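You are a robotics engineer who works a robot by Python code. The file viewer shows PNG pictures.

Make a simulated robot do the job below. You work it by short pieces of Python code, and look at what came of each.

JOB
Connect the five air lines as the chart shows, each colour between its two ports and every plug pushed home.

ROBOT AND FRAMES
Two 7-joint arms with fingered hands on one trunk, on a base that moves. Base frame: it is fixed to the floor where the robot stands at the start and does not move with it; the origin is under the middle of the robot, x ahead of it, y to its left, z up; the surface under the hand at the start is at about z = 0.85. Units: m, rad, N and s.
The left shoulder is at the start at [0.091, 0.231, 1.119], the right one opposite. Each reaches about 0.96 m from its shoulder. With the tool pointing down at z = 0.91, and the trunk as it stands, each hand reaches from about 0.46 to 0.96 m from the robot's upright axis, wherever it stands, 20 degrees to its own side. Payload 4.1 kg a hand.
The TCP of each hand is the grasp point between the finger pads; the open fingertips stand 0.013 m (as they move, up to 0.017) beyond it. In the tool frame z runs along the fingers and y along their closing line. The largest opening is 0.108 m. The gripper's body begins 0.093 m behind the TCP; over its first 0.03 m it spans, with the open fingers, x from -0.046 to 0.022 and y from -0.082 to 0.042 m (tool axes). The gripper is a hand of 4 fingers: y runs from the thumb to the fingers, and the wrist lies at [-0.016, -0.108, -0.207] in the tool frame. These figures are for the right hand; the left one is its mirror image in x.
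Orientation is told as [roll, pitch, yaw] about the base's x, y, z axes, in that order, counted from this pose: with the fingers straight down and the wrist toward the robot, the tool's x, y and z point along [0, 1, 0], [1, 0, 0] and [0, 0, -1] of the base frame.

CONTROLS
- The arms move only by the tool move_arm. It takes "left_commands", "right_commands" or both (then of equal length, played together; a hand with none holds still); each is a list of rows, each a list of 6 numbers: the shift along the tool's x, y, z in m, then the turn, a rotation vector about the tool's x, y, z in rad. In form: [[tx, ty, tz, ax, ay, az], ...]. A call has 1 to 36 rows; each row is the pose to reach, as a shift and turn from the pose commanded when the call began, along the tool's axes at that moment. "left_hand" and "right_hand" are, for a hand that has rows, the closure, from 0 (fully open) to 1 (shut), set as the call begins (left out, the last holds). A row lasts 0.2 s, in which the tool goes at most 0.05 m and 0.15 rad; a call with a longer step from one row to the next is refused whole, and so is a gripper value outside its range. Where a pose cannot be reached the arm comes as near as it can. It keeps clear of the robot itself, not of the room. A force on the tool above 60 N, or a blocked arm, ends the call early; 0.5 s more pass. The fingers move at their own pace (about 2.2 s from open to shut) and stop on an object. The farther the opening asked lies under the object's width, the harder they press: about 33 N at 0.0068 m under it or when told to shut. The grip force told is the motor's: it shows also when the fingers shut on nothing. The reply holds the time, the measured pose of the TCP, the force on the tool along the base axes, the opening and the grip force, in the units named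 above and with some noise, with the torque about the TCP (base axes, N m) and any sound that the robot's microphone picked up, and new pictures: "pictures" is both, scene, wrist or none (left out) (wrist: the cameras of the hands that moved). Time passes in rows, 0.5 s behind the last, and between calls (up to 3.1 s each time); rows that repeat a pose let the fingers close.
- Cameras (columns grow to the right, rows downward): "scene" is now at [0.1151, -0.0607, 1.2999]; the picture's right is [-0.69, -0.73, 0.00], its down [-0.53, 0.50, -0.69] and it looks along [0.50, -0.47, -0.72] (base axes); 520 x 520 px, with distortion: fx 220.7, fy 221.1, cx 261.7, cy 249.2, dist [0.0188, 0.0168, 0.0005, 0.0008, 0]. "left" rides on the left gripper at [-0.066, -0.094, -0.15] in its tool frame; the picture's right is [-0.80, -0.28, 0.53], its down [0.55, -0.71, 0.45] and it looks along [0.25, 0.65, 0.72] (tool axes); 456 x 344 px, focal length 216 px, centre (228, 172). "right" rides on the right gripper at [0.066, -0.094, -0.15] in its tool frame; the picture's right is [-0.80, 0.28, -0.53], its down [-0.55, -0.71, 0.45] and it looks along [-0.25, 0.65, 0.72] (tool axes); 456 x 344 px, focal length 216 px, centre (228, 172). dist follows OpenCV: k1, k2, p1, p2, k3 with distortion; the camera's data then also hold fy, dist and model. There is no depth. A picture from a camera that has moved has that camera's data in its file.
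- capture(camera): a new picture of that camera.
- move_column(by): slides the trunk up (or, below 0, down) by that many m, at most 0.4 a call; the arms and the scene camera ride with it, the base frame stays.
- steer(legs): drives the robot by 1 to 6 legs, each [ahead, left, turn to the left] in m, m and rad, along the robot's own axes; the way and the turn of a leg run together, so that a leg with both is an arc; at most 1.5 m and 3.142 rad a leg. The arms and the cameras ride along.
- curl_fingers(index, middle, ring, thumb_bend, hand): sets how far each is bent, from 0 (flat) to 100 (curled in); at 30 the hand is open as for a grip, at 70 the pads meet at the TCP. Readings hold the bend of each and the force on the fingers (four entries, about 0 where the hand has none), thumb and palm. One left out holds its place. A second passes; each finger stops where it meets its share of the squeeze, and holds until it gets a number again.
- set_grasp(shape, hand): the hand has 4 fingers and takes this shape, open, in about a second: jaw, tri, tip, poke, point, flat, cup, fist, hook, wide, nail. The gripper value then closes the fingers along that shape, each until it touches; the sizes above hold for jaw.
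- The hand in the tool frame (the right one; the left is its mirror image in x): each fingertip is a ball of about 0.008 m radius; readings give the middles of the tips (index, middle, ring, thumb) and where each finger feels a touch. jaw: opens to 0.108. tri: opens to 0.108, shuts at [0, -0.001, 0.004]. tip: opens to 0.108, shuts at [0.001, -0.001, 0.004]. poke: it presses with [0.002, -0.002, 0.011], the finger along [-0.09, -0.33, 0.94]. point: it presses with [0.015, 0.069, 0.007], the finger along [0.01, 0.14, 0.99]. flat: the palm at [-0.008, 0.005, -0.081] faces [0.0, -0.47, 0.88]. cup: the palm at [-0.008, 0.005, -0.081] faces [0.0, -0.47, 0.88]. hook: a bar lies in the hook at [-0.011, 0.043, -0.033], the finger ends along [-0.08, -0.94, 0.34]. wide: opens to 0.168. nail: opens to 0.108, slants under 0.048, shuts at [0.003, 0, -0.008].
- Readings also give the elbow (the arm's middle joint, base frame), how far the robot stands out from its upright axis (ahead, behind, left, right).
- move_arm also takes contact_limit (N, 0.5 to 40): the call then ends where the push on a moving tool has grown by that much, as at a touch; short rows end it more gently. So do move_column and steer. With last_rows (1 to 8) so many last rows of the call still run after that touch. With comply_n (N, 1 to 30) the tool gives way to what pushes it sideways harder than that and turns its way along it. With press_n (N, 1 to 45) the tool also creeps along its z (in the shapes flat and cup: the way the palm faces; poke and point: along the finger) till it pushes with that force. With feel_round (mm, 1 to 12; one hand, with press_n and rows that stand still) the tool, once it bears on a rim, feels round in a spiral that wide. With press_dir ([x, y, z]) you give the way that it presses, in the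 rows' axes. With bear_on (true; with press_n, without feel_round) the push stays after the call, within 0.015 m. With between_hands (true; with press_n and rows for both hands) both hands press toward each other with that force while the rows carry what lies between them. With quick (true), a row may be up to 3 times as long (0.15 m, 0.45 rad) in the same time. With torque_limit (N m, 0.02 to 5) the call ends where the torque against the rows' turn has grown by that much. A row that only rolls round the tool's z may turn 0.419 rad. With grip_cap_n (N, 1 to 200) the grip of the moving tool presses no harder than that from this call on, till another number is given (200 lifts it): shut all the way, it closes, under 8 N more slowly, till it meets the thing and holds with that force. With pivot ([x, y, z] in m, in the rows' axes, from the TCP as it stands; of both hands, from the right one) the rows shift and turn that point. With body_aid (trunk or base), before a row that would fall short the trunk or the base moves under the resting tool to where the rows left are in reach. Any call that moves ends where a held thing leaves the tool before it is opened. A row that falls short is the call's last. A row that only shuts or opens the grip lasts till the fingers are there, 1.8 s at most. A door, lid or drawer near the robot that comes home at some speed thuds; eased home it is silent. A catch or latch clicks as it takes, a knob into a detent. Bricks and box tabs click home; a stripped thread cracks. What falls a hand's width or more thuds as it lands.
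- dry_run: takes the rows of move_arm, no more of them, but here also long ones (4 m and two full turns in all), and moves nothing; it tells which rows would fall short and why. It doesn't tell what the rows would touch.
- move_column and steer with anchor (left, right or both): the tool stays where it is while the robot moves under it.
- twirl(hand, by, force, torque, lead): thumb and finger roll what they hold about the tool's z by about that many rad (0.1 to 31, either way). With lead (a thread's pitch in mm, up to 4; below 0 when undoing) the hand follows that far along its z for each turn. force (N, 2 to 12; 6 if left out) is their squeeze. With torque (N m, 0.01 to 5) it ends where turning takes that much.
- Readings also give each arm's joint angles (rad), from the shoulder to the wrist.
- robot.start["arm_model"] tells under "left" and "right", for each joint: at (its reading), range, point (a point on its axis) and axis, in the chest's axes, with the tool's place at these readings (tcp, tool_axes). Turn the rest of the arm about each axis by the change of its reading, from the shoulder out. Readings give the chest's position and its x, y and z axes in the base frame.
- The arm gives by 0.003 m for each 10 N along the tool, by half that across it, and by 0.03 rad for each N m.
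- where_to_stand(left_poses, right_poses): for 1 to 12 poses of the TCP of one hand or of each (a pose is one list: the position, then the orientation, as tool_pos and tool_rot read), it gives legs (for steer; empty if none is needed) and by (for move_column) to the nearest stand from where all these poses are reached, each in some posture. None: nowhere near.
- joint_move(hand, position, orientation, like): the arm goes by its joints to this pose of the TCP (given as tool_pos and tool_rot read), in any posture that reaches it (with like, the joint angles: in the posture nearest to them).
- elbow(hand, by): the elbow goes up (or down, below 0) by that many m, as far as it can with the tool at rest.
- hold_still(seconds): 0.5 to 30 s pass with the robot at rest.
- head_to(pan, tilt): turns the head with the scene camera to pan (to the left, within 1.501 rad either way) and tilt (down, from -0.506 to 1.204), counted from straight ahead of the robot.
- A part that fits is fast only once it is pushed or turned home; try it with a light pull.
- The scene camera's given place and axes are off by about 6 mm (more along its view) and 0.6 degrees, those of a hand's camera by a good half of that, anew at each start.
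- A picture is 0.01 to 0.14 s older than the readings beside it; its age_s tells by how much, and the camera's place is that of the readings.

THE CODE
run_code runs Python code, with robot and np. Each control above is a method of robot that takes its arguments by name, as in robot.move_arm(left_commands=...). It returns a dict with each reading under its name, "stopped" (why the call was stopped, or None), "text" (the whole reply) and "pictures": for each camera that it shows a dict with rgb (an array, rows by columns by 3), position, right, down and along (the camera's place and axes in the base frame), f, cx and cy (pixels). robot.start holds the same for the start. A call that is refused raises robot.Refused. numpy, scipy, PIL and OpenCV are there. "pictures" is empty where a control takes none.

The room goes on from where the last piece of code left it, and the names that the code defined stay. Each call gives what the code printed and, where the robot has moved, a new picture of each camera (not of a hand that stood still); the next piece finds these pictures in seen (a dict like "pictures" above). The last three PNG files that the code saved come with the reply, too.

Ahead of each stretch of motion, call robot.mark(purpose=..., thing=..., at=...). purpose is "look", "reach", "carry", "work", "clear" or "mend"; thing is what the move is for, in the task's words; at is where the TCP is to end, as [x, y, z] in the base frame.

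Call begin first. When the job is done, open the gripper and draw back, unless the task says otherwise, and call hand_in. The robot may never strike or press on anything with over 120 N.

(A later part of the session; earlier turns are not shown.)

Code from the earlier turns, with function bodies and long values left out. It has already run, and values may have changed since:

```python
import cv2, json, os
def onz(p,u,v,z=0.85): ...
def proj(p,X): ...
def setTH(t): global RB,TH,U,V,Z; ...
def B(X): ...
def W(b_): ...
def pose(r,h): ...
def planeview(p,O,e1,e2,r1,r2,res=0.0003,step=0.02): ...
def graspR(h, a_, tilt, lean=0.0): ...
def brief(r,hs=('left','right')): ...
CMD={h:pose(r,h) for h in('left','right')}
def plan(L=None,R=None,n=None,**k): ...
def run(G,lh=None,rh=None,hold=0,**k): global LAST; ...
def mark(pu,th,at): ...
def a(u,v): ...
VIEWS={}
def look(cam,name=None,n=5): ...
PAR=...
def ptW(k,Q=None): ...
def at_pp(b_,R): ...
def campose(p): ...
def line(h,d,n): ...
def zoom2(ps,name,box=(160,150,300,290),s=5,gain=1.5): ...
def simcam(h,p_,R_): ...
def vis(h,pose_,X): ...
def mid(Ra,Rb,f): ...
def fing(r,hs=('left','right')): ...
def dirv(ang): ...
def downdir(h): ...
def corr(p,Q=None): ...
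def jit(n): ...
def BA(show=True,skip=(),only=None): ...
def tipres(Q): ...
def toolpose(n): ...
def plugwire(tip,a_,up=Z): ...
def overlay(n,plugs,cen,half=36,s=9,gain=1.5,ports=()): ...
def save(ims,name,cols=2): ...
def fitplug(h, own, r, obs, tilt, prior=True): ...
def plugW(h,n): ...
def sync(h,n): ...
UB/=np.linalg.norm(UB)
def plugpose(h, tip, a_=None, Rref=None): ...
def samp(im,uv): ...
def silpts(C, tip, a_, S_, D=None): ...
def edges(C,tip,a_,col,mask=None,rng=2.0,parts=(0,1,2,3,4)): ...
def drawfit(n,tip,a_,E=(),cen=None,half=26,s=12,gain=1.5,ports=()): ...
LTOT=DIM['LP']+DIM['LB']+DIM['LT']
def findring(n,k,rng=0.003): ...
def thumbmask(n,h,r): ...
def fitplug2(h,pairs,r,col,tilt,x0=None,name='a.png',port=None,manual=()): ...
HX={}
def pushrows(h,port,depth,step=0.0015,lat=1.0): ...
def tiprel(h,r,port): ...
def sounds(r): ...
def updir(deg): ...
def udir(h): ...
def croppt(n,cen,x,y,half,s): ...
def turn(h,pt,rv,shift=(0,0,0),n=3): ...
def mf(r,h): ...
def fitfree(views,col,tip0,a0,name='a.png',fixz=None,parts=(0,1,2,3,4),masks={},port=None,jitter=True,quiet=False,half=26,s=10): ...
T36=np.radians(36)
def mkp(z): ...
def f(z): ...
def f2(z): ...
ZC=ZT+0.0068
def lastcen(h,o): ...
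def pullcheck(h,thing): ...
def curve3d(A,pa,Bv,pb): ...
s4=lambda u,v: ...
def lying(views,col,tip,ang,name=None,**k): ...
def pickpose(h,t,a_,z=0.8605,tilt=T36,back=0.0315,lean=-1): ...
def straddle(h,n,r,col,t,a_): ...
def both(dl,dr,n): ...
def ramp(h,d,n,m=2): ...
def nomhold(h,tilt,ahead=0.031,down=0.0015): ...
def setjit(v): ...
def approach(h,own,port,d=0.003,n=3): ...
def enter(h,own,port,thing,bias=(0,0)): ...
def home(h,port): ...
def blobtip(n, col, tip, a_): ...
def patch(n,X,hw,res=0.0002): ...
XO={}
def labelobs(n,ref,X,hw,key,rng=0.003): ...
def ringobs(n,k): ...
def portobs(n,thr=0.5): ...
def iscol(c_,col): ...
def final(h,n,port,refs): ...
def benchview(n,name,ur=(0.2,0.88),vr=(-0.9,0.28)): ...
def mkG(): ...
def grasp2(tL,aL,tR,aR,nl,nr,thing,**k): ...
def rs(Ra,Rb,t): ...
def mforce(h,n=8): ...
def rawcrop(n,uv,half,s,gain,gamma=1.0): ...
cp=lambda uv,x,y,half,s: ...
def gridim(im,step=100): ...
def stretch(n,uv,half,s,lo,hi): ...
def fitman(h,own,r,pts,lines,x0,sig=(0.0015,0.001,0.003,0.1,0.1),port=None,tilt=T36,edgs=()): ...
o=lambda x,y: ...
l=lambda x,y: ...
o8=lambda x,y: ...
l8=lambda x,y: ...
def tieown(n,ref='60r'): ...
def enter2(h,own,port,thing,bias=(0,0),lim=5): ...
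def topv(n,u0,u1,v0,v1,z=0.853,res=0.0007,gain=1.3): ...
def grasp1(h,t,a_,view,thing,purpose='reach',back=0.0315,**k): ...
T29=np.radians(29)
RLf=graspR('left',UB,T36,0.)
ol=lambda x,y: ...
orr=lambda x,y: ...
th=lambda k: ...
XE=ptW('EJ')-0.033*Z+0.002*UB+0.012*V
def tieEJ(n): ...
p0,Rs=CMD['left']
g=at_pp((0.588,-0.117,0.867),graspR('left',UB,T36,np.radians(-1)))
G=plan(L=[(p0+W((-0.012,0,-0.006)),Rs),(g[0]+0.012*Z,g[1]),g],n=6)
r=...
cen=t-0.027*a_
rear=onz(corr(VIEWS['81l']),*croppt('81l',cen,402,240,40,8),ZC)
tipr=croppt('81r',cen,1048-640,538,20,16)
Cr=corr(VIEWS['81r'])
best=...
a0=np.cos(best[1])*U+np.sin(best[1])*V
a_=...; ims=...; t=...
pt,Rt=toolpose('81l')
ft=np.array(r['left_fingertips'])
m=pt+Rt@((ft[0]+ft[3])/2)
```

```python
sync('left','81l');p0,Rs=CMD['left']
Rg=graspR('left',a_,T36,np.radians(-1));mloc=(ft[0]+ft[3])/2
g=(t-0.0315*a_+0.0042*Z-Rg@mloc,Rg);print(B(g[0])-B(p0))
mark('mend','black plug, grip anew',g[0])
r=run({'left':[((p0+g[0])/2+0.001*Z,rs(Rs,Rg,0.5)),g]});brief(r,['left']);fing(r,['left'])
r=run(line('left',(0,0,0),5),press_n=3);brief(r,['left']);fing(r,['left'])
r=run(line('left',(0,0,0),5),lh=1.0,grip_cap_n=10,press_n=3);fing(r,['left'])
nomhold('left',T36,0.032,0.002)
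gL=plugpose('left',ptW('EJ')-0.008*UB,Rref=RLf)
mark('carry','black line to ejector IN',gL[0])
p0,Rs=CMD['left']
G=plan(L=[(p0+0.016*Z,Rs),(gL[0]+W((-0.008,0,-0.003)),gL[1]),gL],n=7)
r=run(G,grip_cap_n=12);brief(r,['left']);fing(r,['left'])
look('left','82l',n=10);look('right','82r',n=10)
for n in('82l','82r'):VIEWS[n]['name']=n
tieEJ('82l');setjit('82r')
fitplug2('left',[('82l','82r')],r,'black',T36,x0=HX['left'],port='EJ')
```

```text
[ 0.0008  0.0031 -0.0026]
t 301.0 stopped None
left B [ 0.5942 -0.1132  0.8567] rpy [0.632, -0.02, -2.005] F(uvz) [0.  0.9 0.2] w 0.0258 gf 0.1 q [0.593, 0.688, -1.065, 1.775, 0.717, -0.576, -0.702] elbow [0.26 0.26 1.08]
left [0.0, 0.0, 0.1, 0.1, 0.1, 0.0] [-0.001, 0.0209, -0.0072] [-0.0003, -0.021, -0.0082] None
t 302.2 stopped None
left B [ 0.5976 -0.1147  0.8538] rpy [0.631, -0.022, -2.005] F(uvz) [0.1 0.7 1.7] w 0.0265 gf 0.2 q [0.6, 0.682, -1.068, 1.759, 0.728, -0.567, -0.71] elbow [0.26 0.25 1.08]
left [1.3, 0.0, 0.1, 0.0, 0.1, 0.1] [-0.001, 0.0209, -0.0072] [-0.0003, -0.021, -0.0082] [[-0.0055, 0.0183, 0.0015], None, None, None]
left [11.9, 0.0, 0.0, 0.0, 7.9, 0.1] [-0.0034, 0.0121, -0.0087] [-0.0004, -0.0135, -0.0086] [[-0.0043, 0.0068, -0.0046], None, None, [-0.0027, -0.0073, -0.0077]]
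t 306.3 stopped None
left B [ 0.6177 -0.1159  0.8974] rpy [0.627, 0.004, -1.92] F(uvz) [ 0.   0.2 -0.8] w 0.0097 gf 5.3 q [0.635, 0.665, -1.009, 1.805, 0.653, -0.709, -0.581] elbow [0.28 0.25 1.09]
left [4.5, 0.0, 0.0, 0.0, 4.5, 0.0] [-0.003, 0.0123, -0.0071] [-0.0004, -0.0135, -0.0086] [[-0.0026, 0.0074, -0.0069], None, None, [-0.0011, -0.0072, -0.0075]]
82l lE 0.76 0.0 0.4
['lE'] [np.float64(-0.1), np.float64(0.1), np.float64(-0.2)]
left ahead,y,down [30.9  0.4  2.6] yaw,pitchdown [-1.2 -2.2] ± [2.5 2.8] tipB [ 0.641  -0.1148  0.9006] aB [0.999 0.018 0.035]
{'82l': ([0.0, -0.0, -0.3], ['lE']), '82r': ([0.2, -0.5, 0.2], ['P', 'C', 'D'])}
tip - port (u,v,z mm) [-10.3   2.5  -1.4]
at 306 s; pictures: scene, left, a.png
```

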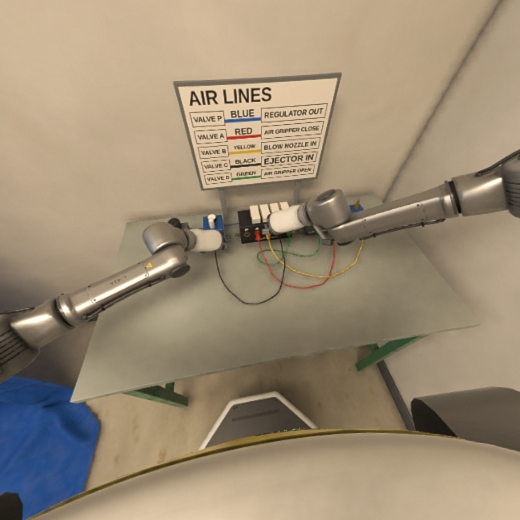

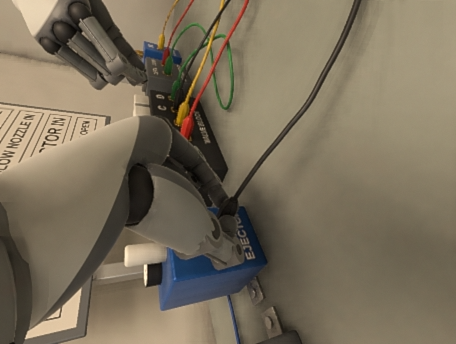

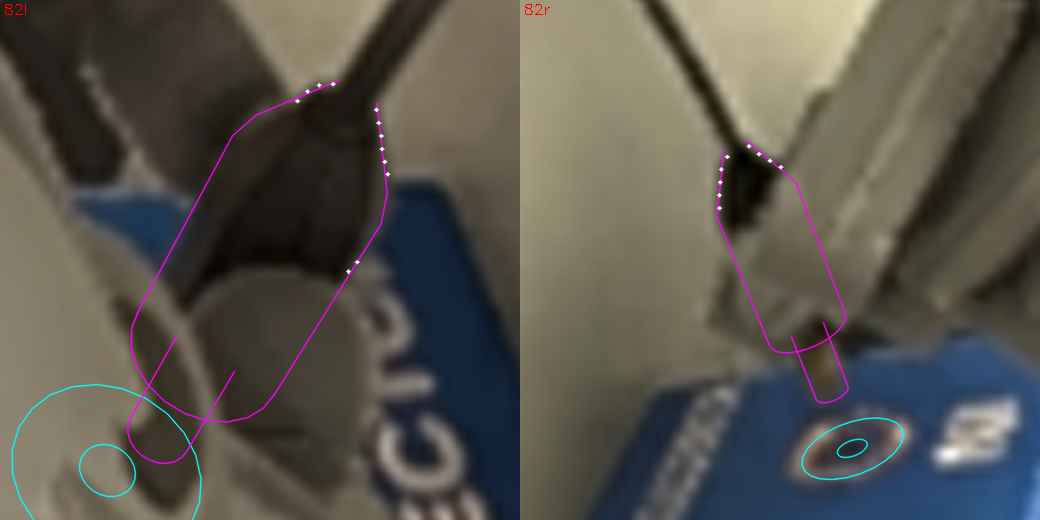

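```python
ims=[np.clip(planeview(corr(VIEWS[v]),ptW('EJ')+0.002*UB,-V,-Z,(-0.05,0.05),(-0.05,0.06),res=0.0002,step=0.01)*1.8,0,255).astype(np.uint8) for v in('79l','81l','82l')]
save(ims,'a.png',3)
uvE=np.round(proj(corr(VIEWS['82r']),ptW('EJ'))[0]+[-1,-4])
save([gridim(stretch('82r',uvE,10,40,10,130))],'b.png',1)
```

```text
at 306 s; pictures: a.png, b.png
```

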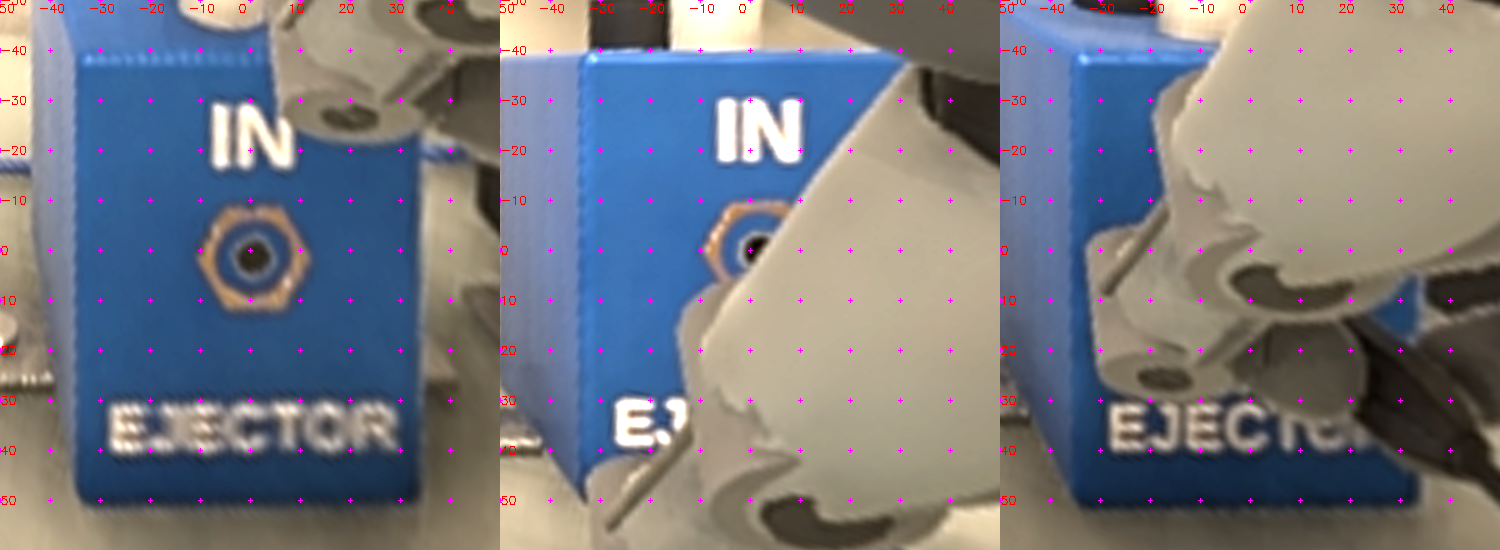

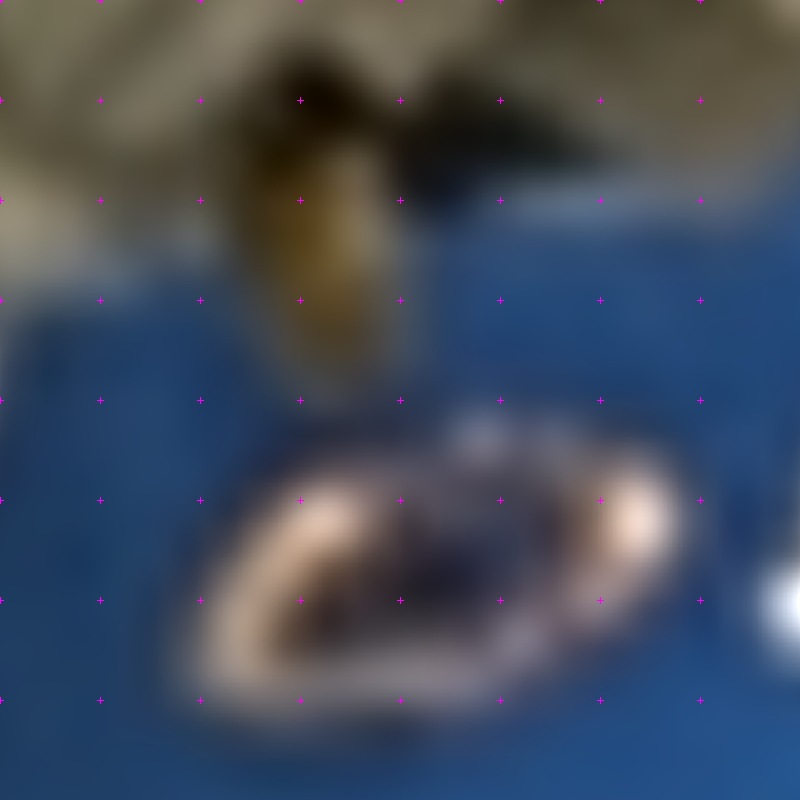

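```python
e_=lambda x,y:cp(uvE,x,y,10,40)
dl=proj(corr(VIEWS['82r']),ptW('EJ'))[0]-e_(425,578);print(dl)
XO.setdefault('82r',{})['EJ']=e_(425,578)
fitplug2('left',[('82l','82r')],r,'black',T36,x0=HX['left'],port='EJ',manual=[('82r',0.0,e_(348,365)+dl*0.7,0.5),('82r',0.009,e_(305,190)+dl*0.7,0.4)],name='b.png')
mark('carry','black line to ejector IN',plugpose('left',ptW('EJ')-0.0035*UB)[0])
r=approach('left','82l','EJ',d=0.0035)
look('left','83l',n=10);look('right','83r',n=10)
for n in('83l','83r'):VIEWS[n]['name']=n
XE=ptW('EJ')-0.037*Z+0.002*UB+0.014*V
def tieEJ(n):
    labelobs(n,'79l',XE,(0.014,0.005),'lE',rng=0.004);print(setjit(n),[round(PAR[f'j{n}_{i}']*1000,1) for i in range(3)])
tieEJ('83l');setjit('83r')
t,a_=plugW('left','83l');print((B(t-ptW('EJ'))*1000).round(1),B(a_).round(3))
save([gridim(stretch('83r',uvE,10,32,10,130)),drawfit('83l',t,a_,half=32,s=10,gain=2.0,ports=['EJ'])],'a.png',2)
```

```text
[0.4521 0.0198]
left ahead,y,down [30.9  0.4  2.5] yaw,pitchdown [-0.8 -2.8] ± [1.6 1.2] tipB [ 0.6411 -0.115   0.9011] aB [0.999 0.011 0.046]
{'82l': ([0.1, -0.0, -0.2], ['lE']), '82r': ([0.1, -0.5, 0.3], ['P', 'C', 'D', 'EJ'])}
tip - port (u,v,z mm) [-10.3   2.3  -0.9]
t 307.4 stopped None
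left B [ 0.6227 -0.1183  0.8988] rpy [0.578, -0.003, -1.93] F(uvz) [-0.5  0.5  0.3] w 0.0096 gf 6.0 q [0.686, 0.67, -1.025, 1.775, 0.761, -0.71, -0.604] elbow [0.29 0.24 1.1 ]
left [4.4, 0.0, 0.1, 0.0, 4.4, 0.0] [-0.003, 0.0123, -0.0071] [-0.0004, -0.0135, -0.0086] [[-0.0035, 0.0072, -0.0073], None, None, [-0.0009, -0.007, -0.008]]
83l lE 0.95 -0.6000000000000001 1.0
['lE'] [np.float64(0.0), np.float64(0.6), np.float64(-0.7)]
[-2.7 -0.6 -1.1] [ 1.     0.004 -0.001]
at 307 s; pictures: scene, left, b.png, a.png
```

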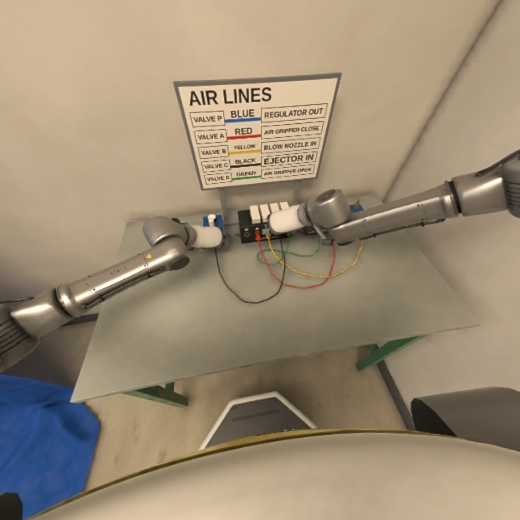

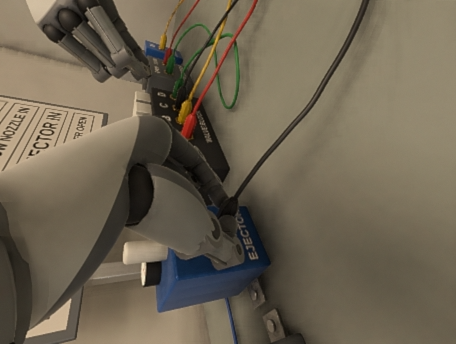

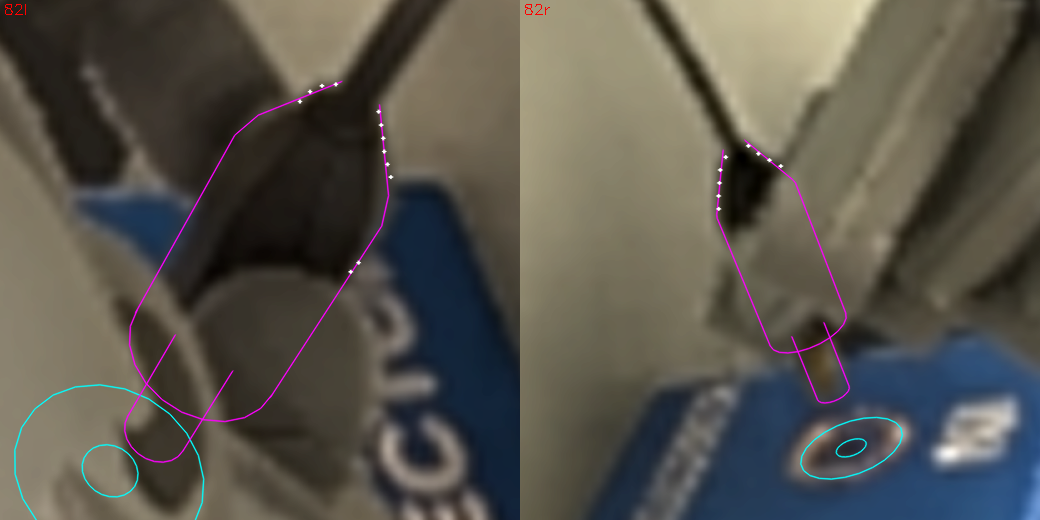

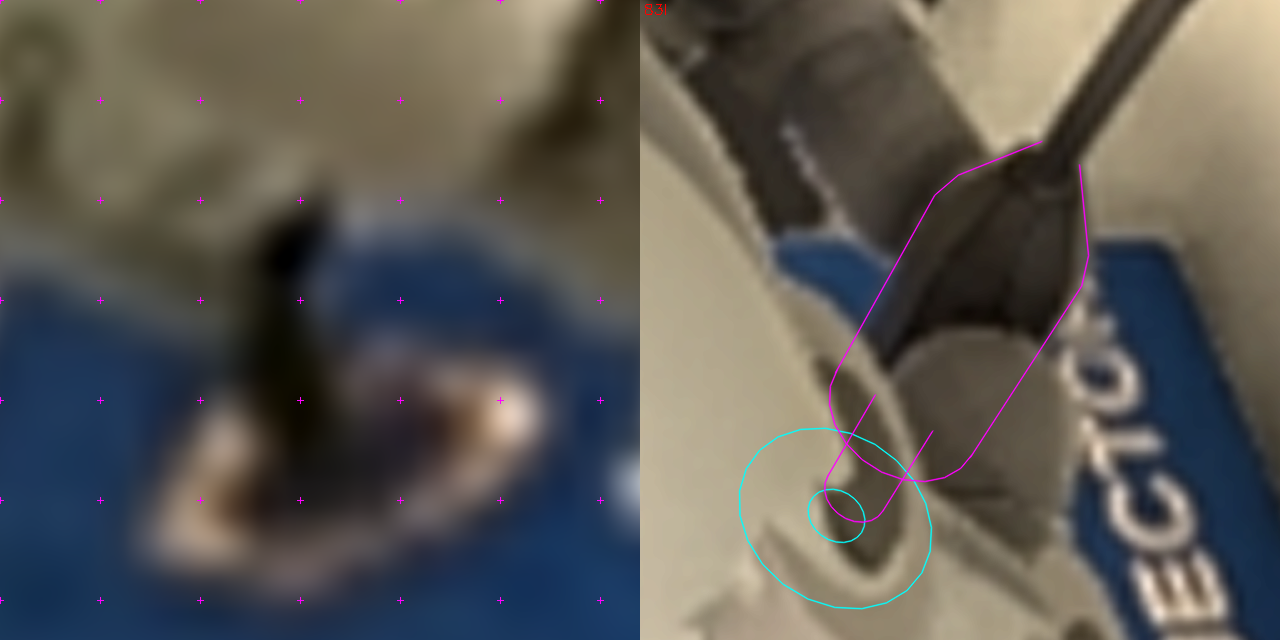

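```python
r,dep=enter2('left','83l','EJ','black plug into ejector IN',bias=(0.0001,-0.0002),lim=4)
look('left','84l',n=6);look('right','84r',n=6)
for n in('84l','84r'):VIEWS[n]['name']=n
tieEJ('84l');setjit('84r')
t,a_=plugW('left','84l');print((B(t-ptW('EJ'))*1000).round(1),B(a_).round(3))
if dep>0.003:
    sync('left','84l');mark('work','black plug into ejector IN, press home',CMD['left'][0]+0.01*UB)
    r,ok=home('left','EJ')
    if ok: r=pullcheck('left','black plug in ejector IN')
save([gridim(stretch('84r',uvE,10,32,10,130)),drawfit('84l',t,a_,half=32,s=10,gain=2.0,ports=['EJ'])],'a.png',2)
```

```text
correction [-0.   0.7  0.9]
t 310.1 stopped stopped in row 11 (left hand): the force on the tool changed by as much as was asked; the commanded pose now lies on the row's line, as far along as the tool got
left B [ 0.6317 -0.1181  0.8994] rpy [0.578, -0.003, -1.93] F(uvz) [-2.4  0.4  0. ] w 0.0094 gf 10.1 q [0.703, 0.668, -1.028, 1.751, 0.784, -0.702, -0.618] elbow [0.3  0.24 1.11]
left [8.9, 0.0, 0.0, 0.0, 9.3, 0.0] [-0.0027, 0.0128, -0.0082] [-0.0004, -0.0135, -0.0086] [[-0.0023, 0.0065, -0.0077], None, None, [-0.0008, -0.0065, -0.007]]
depth mm 5.4 []
84l lE 0.95 -1.0 1.0
['lE'] [np.float64(0.1), np.float64(1.0), np.float64(-0.7)]
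[ 5.4 -0.4 -0.1] [ 1.     0.003 -0.001]
t 312.0 stopped None
left B [ 0.6395 -0.1174  0.8998] rpy [0.575, -0.003, -1.928] F(uvz) [-15.4   1.1  -0.1] w 0.0113 gf 32.0 q [0.723, 0.66, -1.033, 1.712, 0.815, -0.688, -0.641] elbow [0.3  0.24 1.11]
left [30.2, 0.0, 0.0, 0.1, 31.0, 0.0] [-0.0037, 0.0112, -0.0081] [-0.0021, -0.0126, -0.011] [[-0.002, 0.0066, -0.0075], None, None, [0.0008, -0.007, -0.0057]]
[-11.8   1.9   0. ] [13.3  0.3  0.8] []
at 312 s; pictures: scene, left, a.png
```

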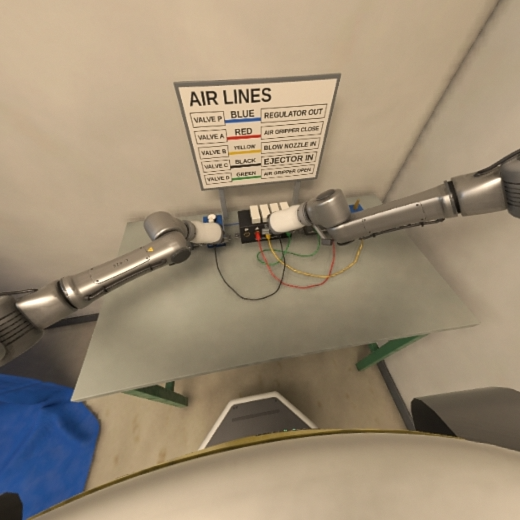

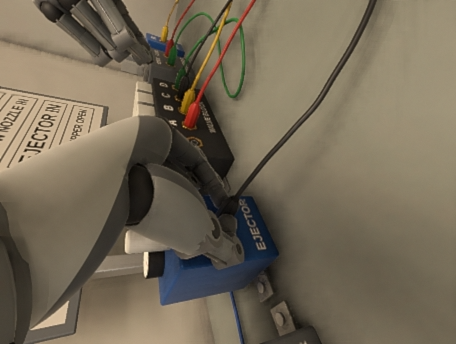

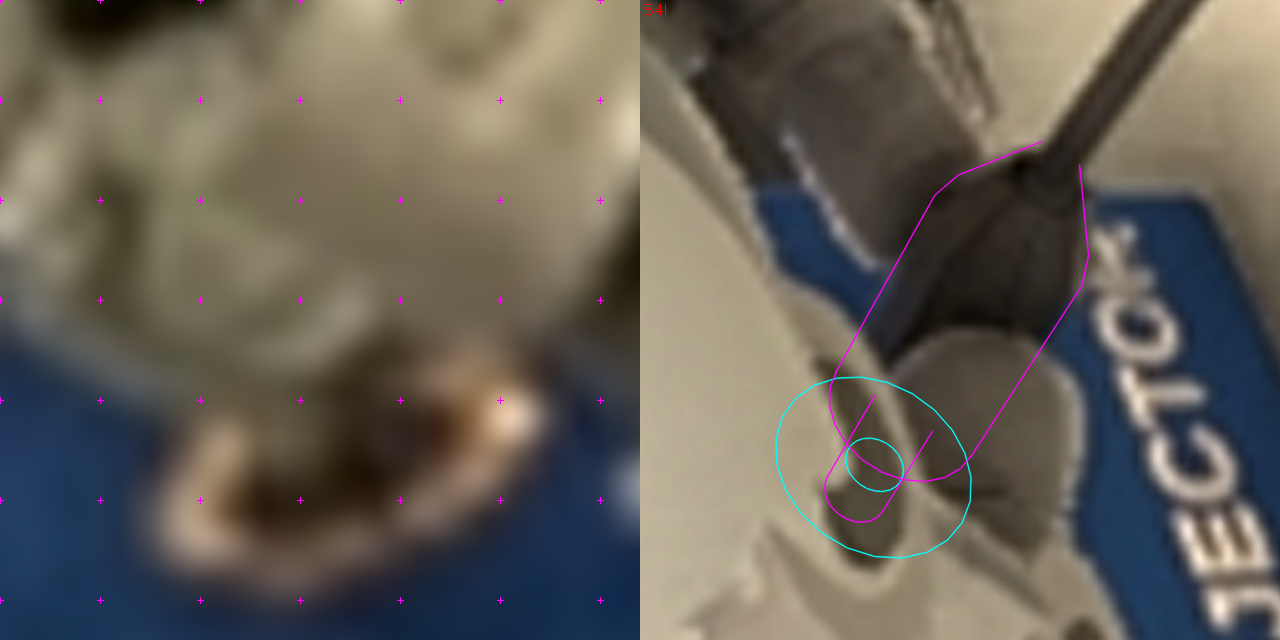

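```python
h='left'
mark('work','black plug into ejector IN, press home',CMD['left'][0]+0.002*UB)
r=run(line(h,(0,0,0),6),press_n=24,press_dir=udir(h));brief(r,[h]);fing(r,[h]);print(mf(r,h),tiprel(h,r,'EJ'),sounds(r))
print([l for l in r['text'].split('\n') if not l.startswith(('left_','right_'))])
```

```text
t 313.7 stopped None
left B [ 0.6434 -0.1178  0.899 ] rpy [0.575, -0.004, -1.928] F(uvz) [-23.3   2.8  -2.1] w 0.0104 gf 32.7 q [0.731, 0.656, -1.037, 1.696, 0.831, -0.681, -0.649] elbow [0.3  0.24 1.11]
left [30.7, 0.0, 2.2, 0.0, 32.6, 0.0] [-0.0024, 0.0111, -0.0074] [-0.0021, -0.0126, -0.011] [[-0.0023, 0.0078, -0.0073], None, [0.031, 0.0179, -0.0312], [0.001, -0.0074, -0.0046]]
[-20.1   2.1  -0.5] [17.2 -0.2  0. ] ['heard: snap']
['t: 313.7', "left joints allow a turn about the tool's z of: [4.014, -1.222]", 'trunk travel left (down, up): [-0.831, 0.109]', 'robot x, y, heading: [-0.0999, -0.151, -0.363]', 'stands out: [0.705, 0.289, 0.496, 0.583]', 'chest position: [-0.0997, -0.1533, 1.3241]', 'chest axes: [[0.9351, -0.3543, -0.0012], [0.3543, 0.9351, 0.0002], [0.001, -0.0006, 1.0]]', 'head pan, tilt: [-0.148, 0.901]', 'heard: snap']
at 314 s; pictures: scene
```

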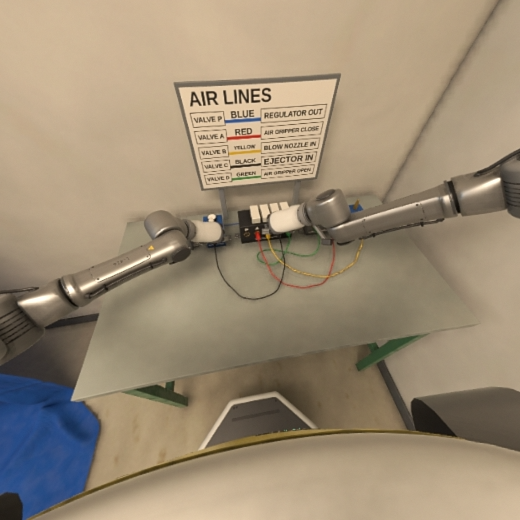

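```python
r=pullcheck('left','black plug in ejector IN')
CMD['left']=pose(r,'left');p0,Rs=CMD['left']
mark('clear','black plug at ejector IN',p0+W((-0.016,0,0.06)))
r=run({'left':[(p0,Rs)]*2},lh=0.78);fing(r,['left'])
G=plan(L=[(p0+W((-0.008,0,0.022)),Rs),at_pp((0.60,-0.12,0.965),graspR('left',UB,T36,0.))],n=5)
r=run(G);brief(r,['left']);print(sounds(r))
look('left','85l',n=16);look('right','85r',n=20)
for n in('85l','85r'):VIEWS[n]['name']=n;print(setjit(n))
C=corr(VIEWS['85r'])
# side views of the four plugs, each resampled in the plane through its axis that faces the camera
def sideview(n,k,lo=0,hi=200,res=0.0001):
    C=corr(VIEWS[n]);X=ptW(k);w=C['position']-X;e=w-(w@UB)*UB;e/=np.linalg.norm(e);nn=np.cross(UB,e)
    im=planeview(dict(C,rgb=C['rgb'].astype(np.float32)),X,UB,nn,(-0.05,0.02),(-0.013,0.013),res=res,step=0)
    im=(np.clip((im-lo)/(hi-lo),0,1)*255).astype(np.uint8)
    for x in range(0,im.shape[1],50): cv2.line(im,(x,0),(x,8),(255,0,255),1);cv2.drawMarker(im,(x,130),(255,0,255),0,4,1)
    return im
save([sideview('85r',k,0,hi) if i==0 else sideview('85l',k,0,hi*1.2) for k,hi in(('A',180),('B',180),('C',70),('D',130)) for i in(0,1)],'a.png',2)
```

```text
pull [ 8.2 -3.3  0.6] [ 1.7 -0.   0.3] [] None [ 0.6407 -0.1177  0.899 ]
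left [0.0, 0.0, 0.8, 0.1, 0.1, 0.0] [-0.0016, 0.0202, -0.0072] [0.0004, -0.0195, -0.009] [None, None, [0.0327, 0.027, -0.0292], None]
t 319.3 stopped None
left B [ 0.6025 -0.1209  0.9601] rpy [0.627, 0.002, -1.923] F(uvz) [0.7 0.9 0.1] w 0.0245 gf 0.0 q [0.684, 0.724, -0.983, 1.962, 0.667, -0.826, -0.489] elbow [0.29 0.26 1.11]
[]
[]
['P', 'C', 'D']
at 319 s; pictures: scene, left, a.png
```

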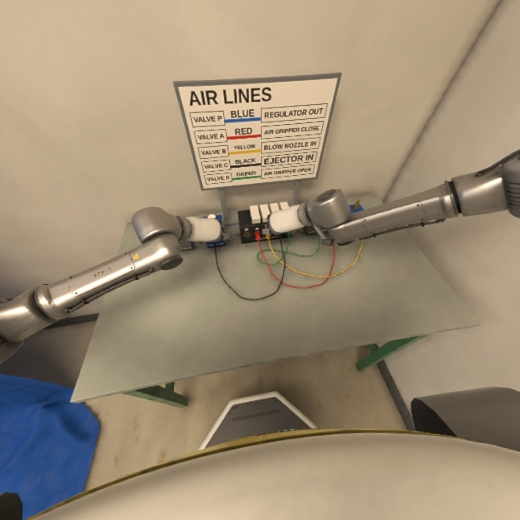

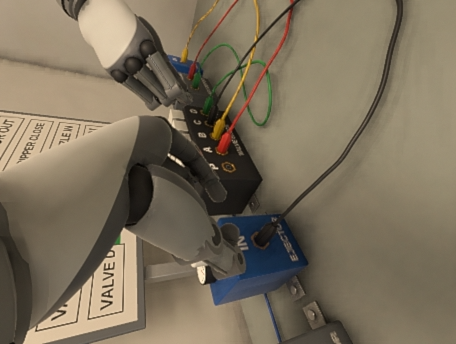

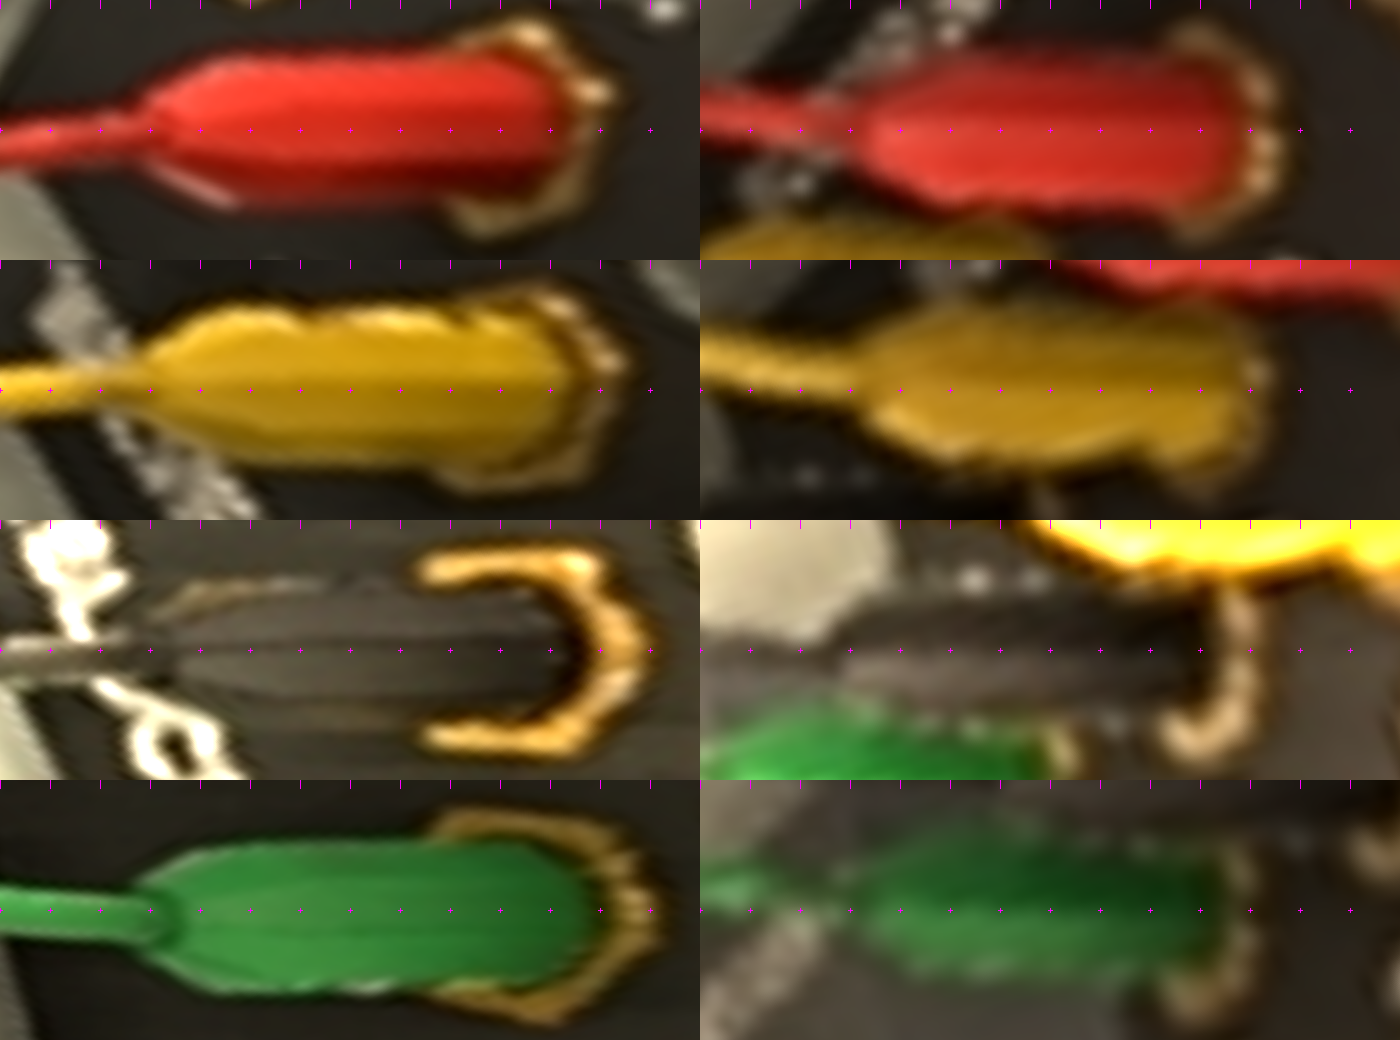

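```python
sync('right','85r')
Rg=graspR('right',UB,T29,np.radians(4))
mloc=np.array([0.0018,0.0,-0.0088])
pin=ptW('C')-0.0315*UB+0.0018*Z
g=(pin-Rg@mloc,Rg)
G=plan(R=[(g[0]+W((-0.006,0,0.025)),Rg),(g[0]+0.008*Z,Rg)],vmax=0.016)
G['right']+=[(g[0]+0.003*Z,Rg),g]
mark('reach','black plug at valve C',g[0])
r=run(G,rh=0.84,hold=2);brief(r,['right']);fing(r,['right']);print(mf(r,'right'))
look('left','86l',n=8);look('right','86r',n=8)
for n in('86l','86r'):VIEWS[n]['name']=n
setjit('86l');tieown('86r')
pt,Rt=toolpose('86r');print('pinch - port',(B(pt+Rt@mloc-ptW('C'))*1000).round(1))
save([drawfit('86r',th('C'),UB,half=30,s=10,gain=3.5,cen=th('C')-0.04*UB),drawfit('86l',th('C'),UB,half=25,s=12,gain=2.2,ports=['C','B'],cen=th('C')-0.03*UB)],'a.png')
```

```text
t 320.9 stopped None
right B [ 0.6281 -0.3517  0.8977] rpy [-0.508, 0.066, 1.225] F(uvz) [-2.4 -2.1  5.7] w 0.016 gf 0.1 q [1.276, 0.934, -1.984, 1.613, 0.12, -0.016, 0.548] elbow [ 0.35 -0.64  1.29]
right [7.9, 0.0, 0.1, 0.1, 0.0, 0.1] [0.002, 0.0149, -0.0078] [0.0011, -0.0176, -0.0097] [[-0.0001, 0.036, -0.0127], None, None, None]
[-2.7 -1.9  5.3]
86r lD 0.99 -0.8 0.6000000000000001
['lD'] [np.float64(-0.1), np.float64(0.7), np.float64(-0.3)]
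pinch - port [-31.5  -0.4   3.1]
at 321 s; pictures: scene, right, a.png
```

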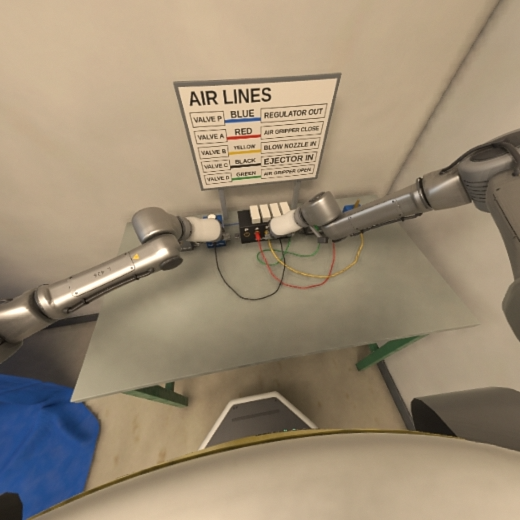

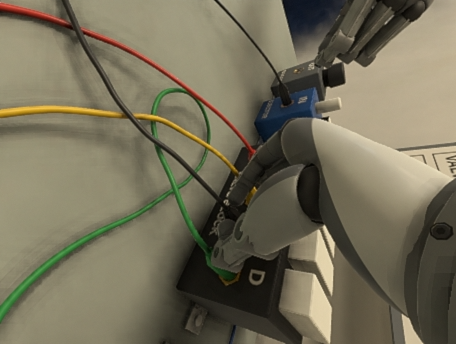

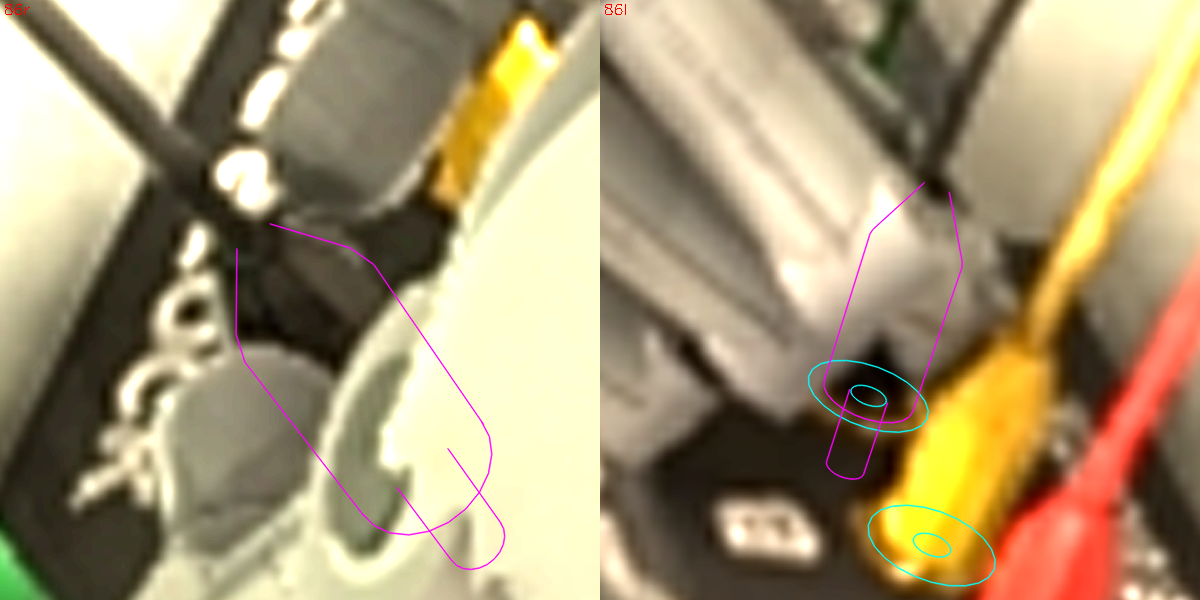

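```python
sync('right','86r');p0,Rs=CMD['right']
Rg2=graspR('right',UB,T29,np.radians(1.5));pp=p0+Rs@mloc+0.0003*V-0.0005*Z
g=(pp-Rg2@mloc,Rg2)
mark('reach','black plug at valve C',g[0])
r=run({'right':[g]*4},rh=1.0,grip_cap_n=200);brief(r,['right']);fing(r,['right']);print(mf(r,'right'),B(r['right_wrist_torque']).round(3),sounds(r))
h='right';u0=pose(r,h)[0]@UB
mark('work','black plug into valve C, press home',CMD['right'][0]+0.004*UB)
r=run(line(h,(0,0,0),8),press_n=28,press_dir=udir(h));brief(r,[h]);fing(r,[h]);print(mf(r,h),'moved',round((pose(r,h)[0]@UB-u0)*1000,1),sounds(r),'torque',B(r['right_wrist_torque']).round(3))
look('left','87l',n=10);look('right','87r',n=10)
for n in('87l','87r'):VIEWS[n]['name']=n
setjit('87l');tieown('87r')
pt,Rt=toolpose('87r');print('pinch - port',(B(pt+Rt@mloc-ptW('C'))*1000).round(1))
save([drawfit('87r',th('C'),UB,half=30,s=10,gain=3.5,cen=th('C')-0.04*UB),drawfit('87l',th('C'),UB,half=25,s=12,gain=2.2,ports=['C','B'],cen=th('C')-0.03*UB)],'a.png')
```

```text
t 322.2 stopped None
right B [ 0.628  -0.3516  0.8978] rpy [-0.504, 0.033, 1.215] F(uvz) [-2.7 -0.5  3.3] w 0.007 gf 33.0 q [1.237, 0.944, -1.939, 1.604, 0.119, 0.002, 0.541] elbow [ 0.34 -0.65  1.29]
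right [28.1, 0.1, 0.0, 0.1, 31.8, 0.1] [0.0024, 0.0107, -0.0077] [0.0022, -0.012, -0.0092] [[-0.0002, 0.0068, -0.0034], None, None, [-0.0015, -0.008, -0.0043]]
[-2.3 -0.2  3.5] [-0.066 -0.024 -0.06 ] []
t 324.3 stopped None
right B [ 0.6316 -0.3511  0.8976] rpy [-0.498, 0.029, 1.213] F(uvz) [-29.5  -5.8   7.6] w 0.0079 gf 32.6 q [1.253, 0.925, -1.955, 1.567, 0.136, 0.03, 0.546] elbow [ 0.35 -0.64  1.29]
right [36.3, 0.0, 0.1, 0.0, 45.4, 0.0] [0.0024, 0.0107, -0.0077] [0.0011, -0.0124, -0.0089] [[0.0, 0.0079, -0.0046], None, None, [-0.002, -0.0124, -0.0035]]
[-22.   -3.9   6. ] moved 3.5 ['heard: snap'] torque [-0.178 -0.097 -0.15 ]
87r lD 0.99 0.0 0.6000000000000001
['lD'] [np.float64(-0.2), np.float64(0.0), np.float64(-0.4)]
pinch - port [-26.6   0.4   2.9]
at 324 s; pictures: scene, right, a.png
```

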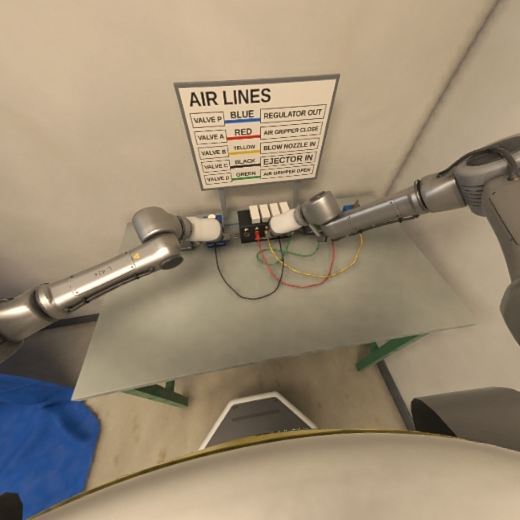

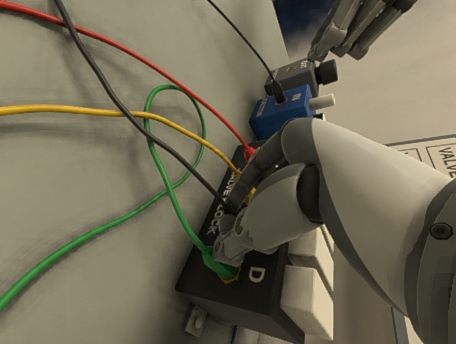

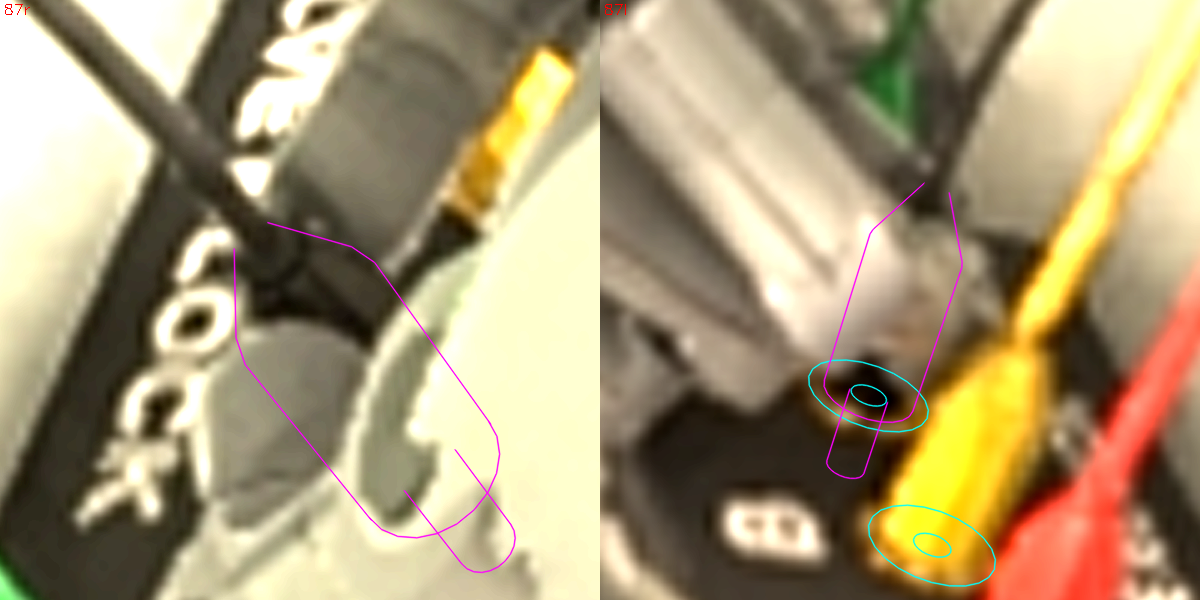

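```python
mark('clear','black plug at valve C',CMD['right'][0]+W((-0.02,0,0.06)))
r=run(line(h,(0,0,0),4),press_n=1,press_dir=[-x for x in udir(h)]);brief(r,[h]);fing(r,[h]);print(sounds(r))
CMD['right']=pose(r,'right');p0,Rs=CMD['right']
G={'right':[(p0+W((0,0,0.0005)),Rs),(p0+W((-0.001,0,0.003)),Rs),(p0+W((-0.003,0,0.011)),Rs),(p0+W((-0.006,0,0.025)),Rs),(p0+W((-0.011,0,0.043)),Rs),(p0+W((-0.015,0,0.058)),Rs)]}
r=run(G,rh=0.88);brief(r,[h]);fing(r,[h]);print(sounds(r))
look('left','88l',n=10);look('right','88r',n=12);look('scene','88s',n=6)
for n in('88l','88r','88s'):VIEWS[n]['name']=n
print(setjit('88r'),setjit('88l'))
save([overlay('88r',[(th(k),UB) for k in 'ABCD'],ptW('C')-0.015*UB+0.01*V,half=70,s=7,gain=2.2)],'a.png',1)
```

```text
t 325.6 stopped None
right B [ 0.6298 -0.3515  0.8965] rpy [-0.506, 0.037, 1.212] F(uvz) [6.4 0.2 3.4] w 0.0061 gf 32.7 q [1.239, 0.946, -1.939, 1.607, 0.119, -0.002, 0.539] elbow [ 0.35 -0.65  1.28]
right [24.9, 0.0, 0.0, 0.1, 28.4, 0.0] [0.0024, 0.0107, -0.0077] [0.0021, -0.0126, -0.0093] [[-0.0006, 0.0068, -0.0042], None, None, [-0.0021, -0.0091, -0.0038]]
[]
t 328.4 stopped None
right B [ 0.6103 -0.3511  0.9548] rpy [-0.506, 0.027, 1.219] F(uvz) [-1.1  0.6  0.2] w 0.0131 gf 0.0 q [1.372, 1.038, -2.011, 1.77, 0.129, -0.033, 0.585] elbow [ 0.33 -0.66  1.34]
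right [0.0, 0.0, 0.0, 0.0, 0.0, 0.1] [0.0024, 0.015, -0.0074] [0.0003, -0.0152, -0.0086] None
[]
['D'] []
at 328 s; pictures: scene, right, a.png
```

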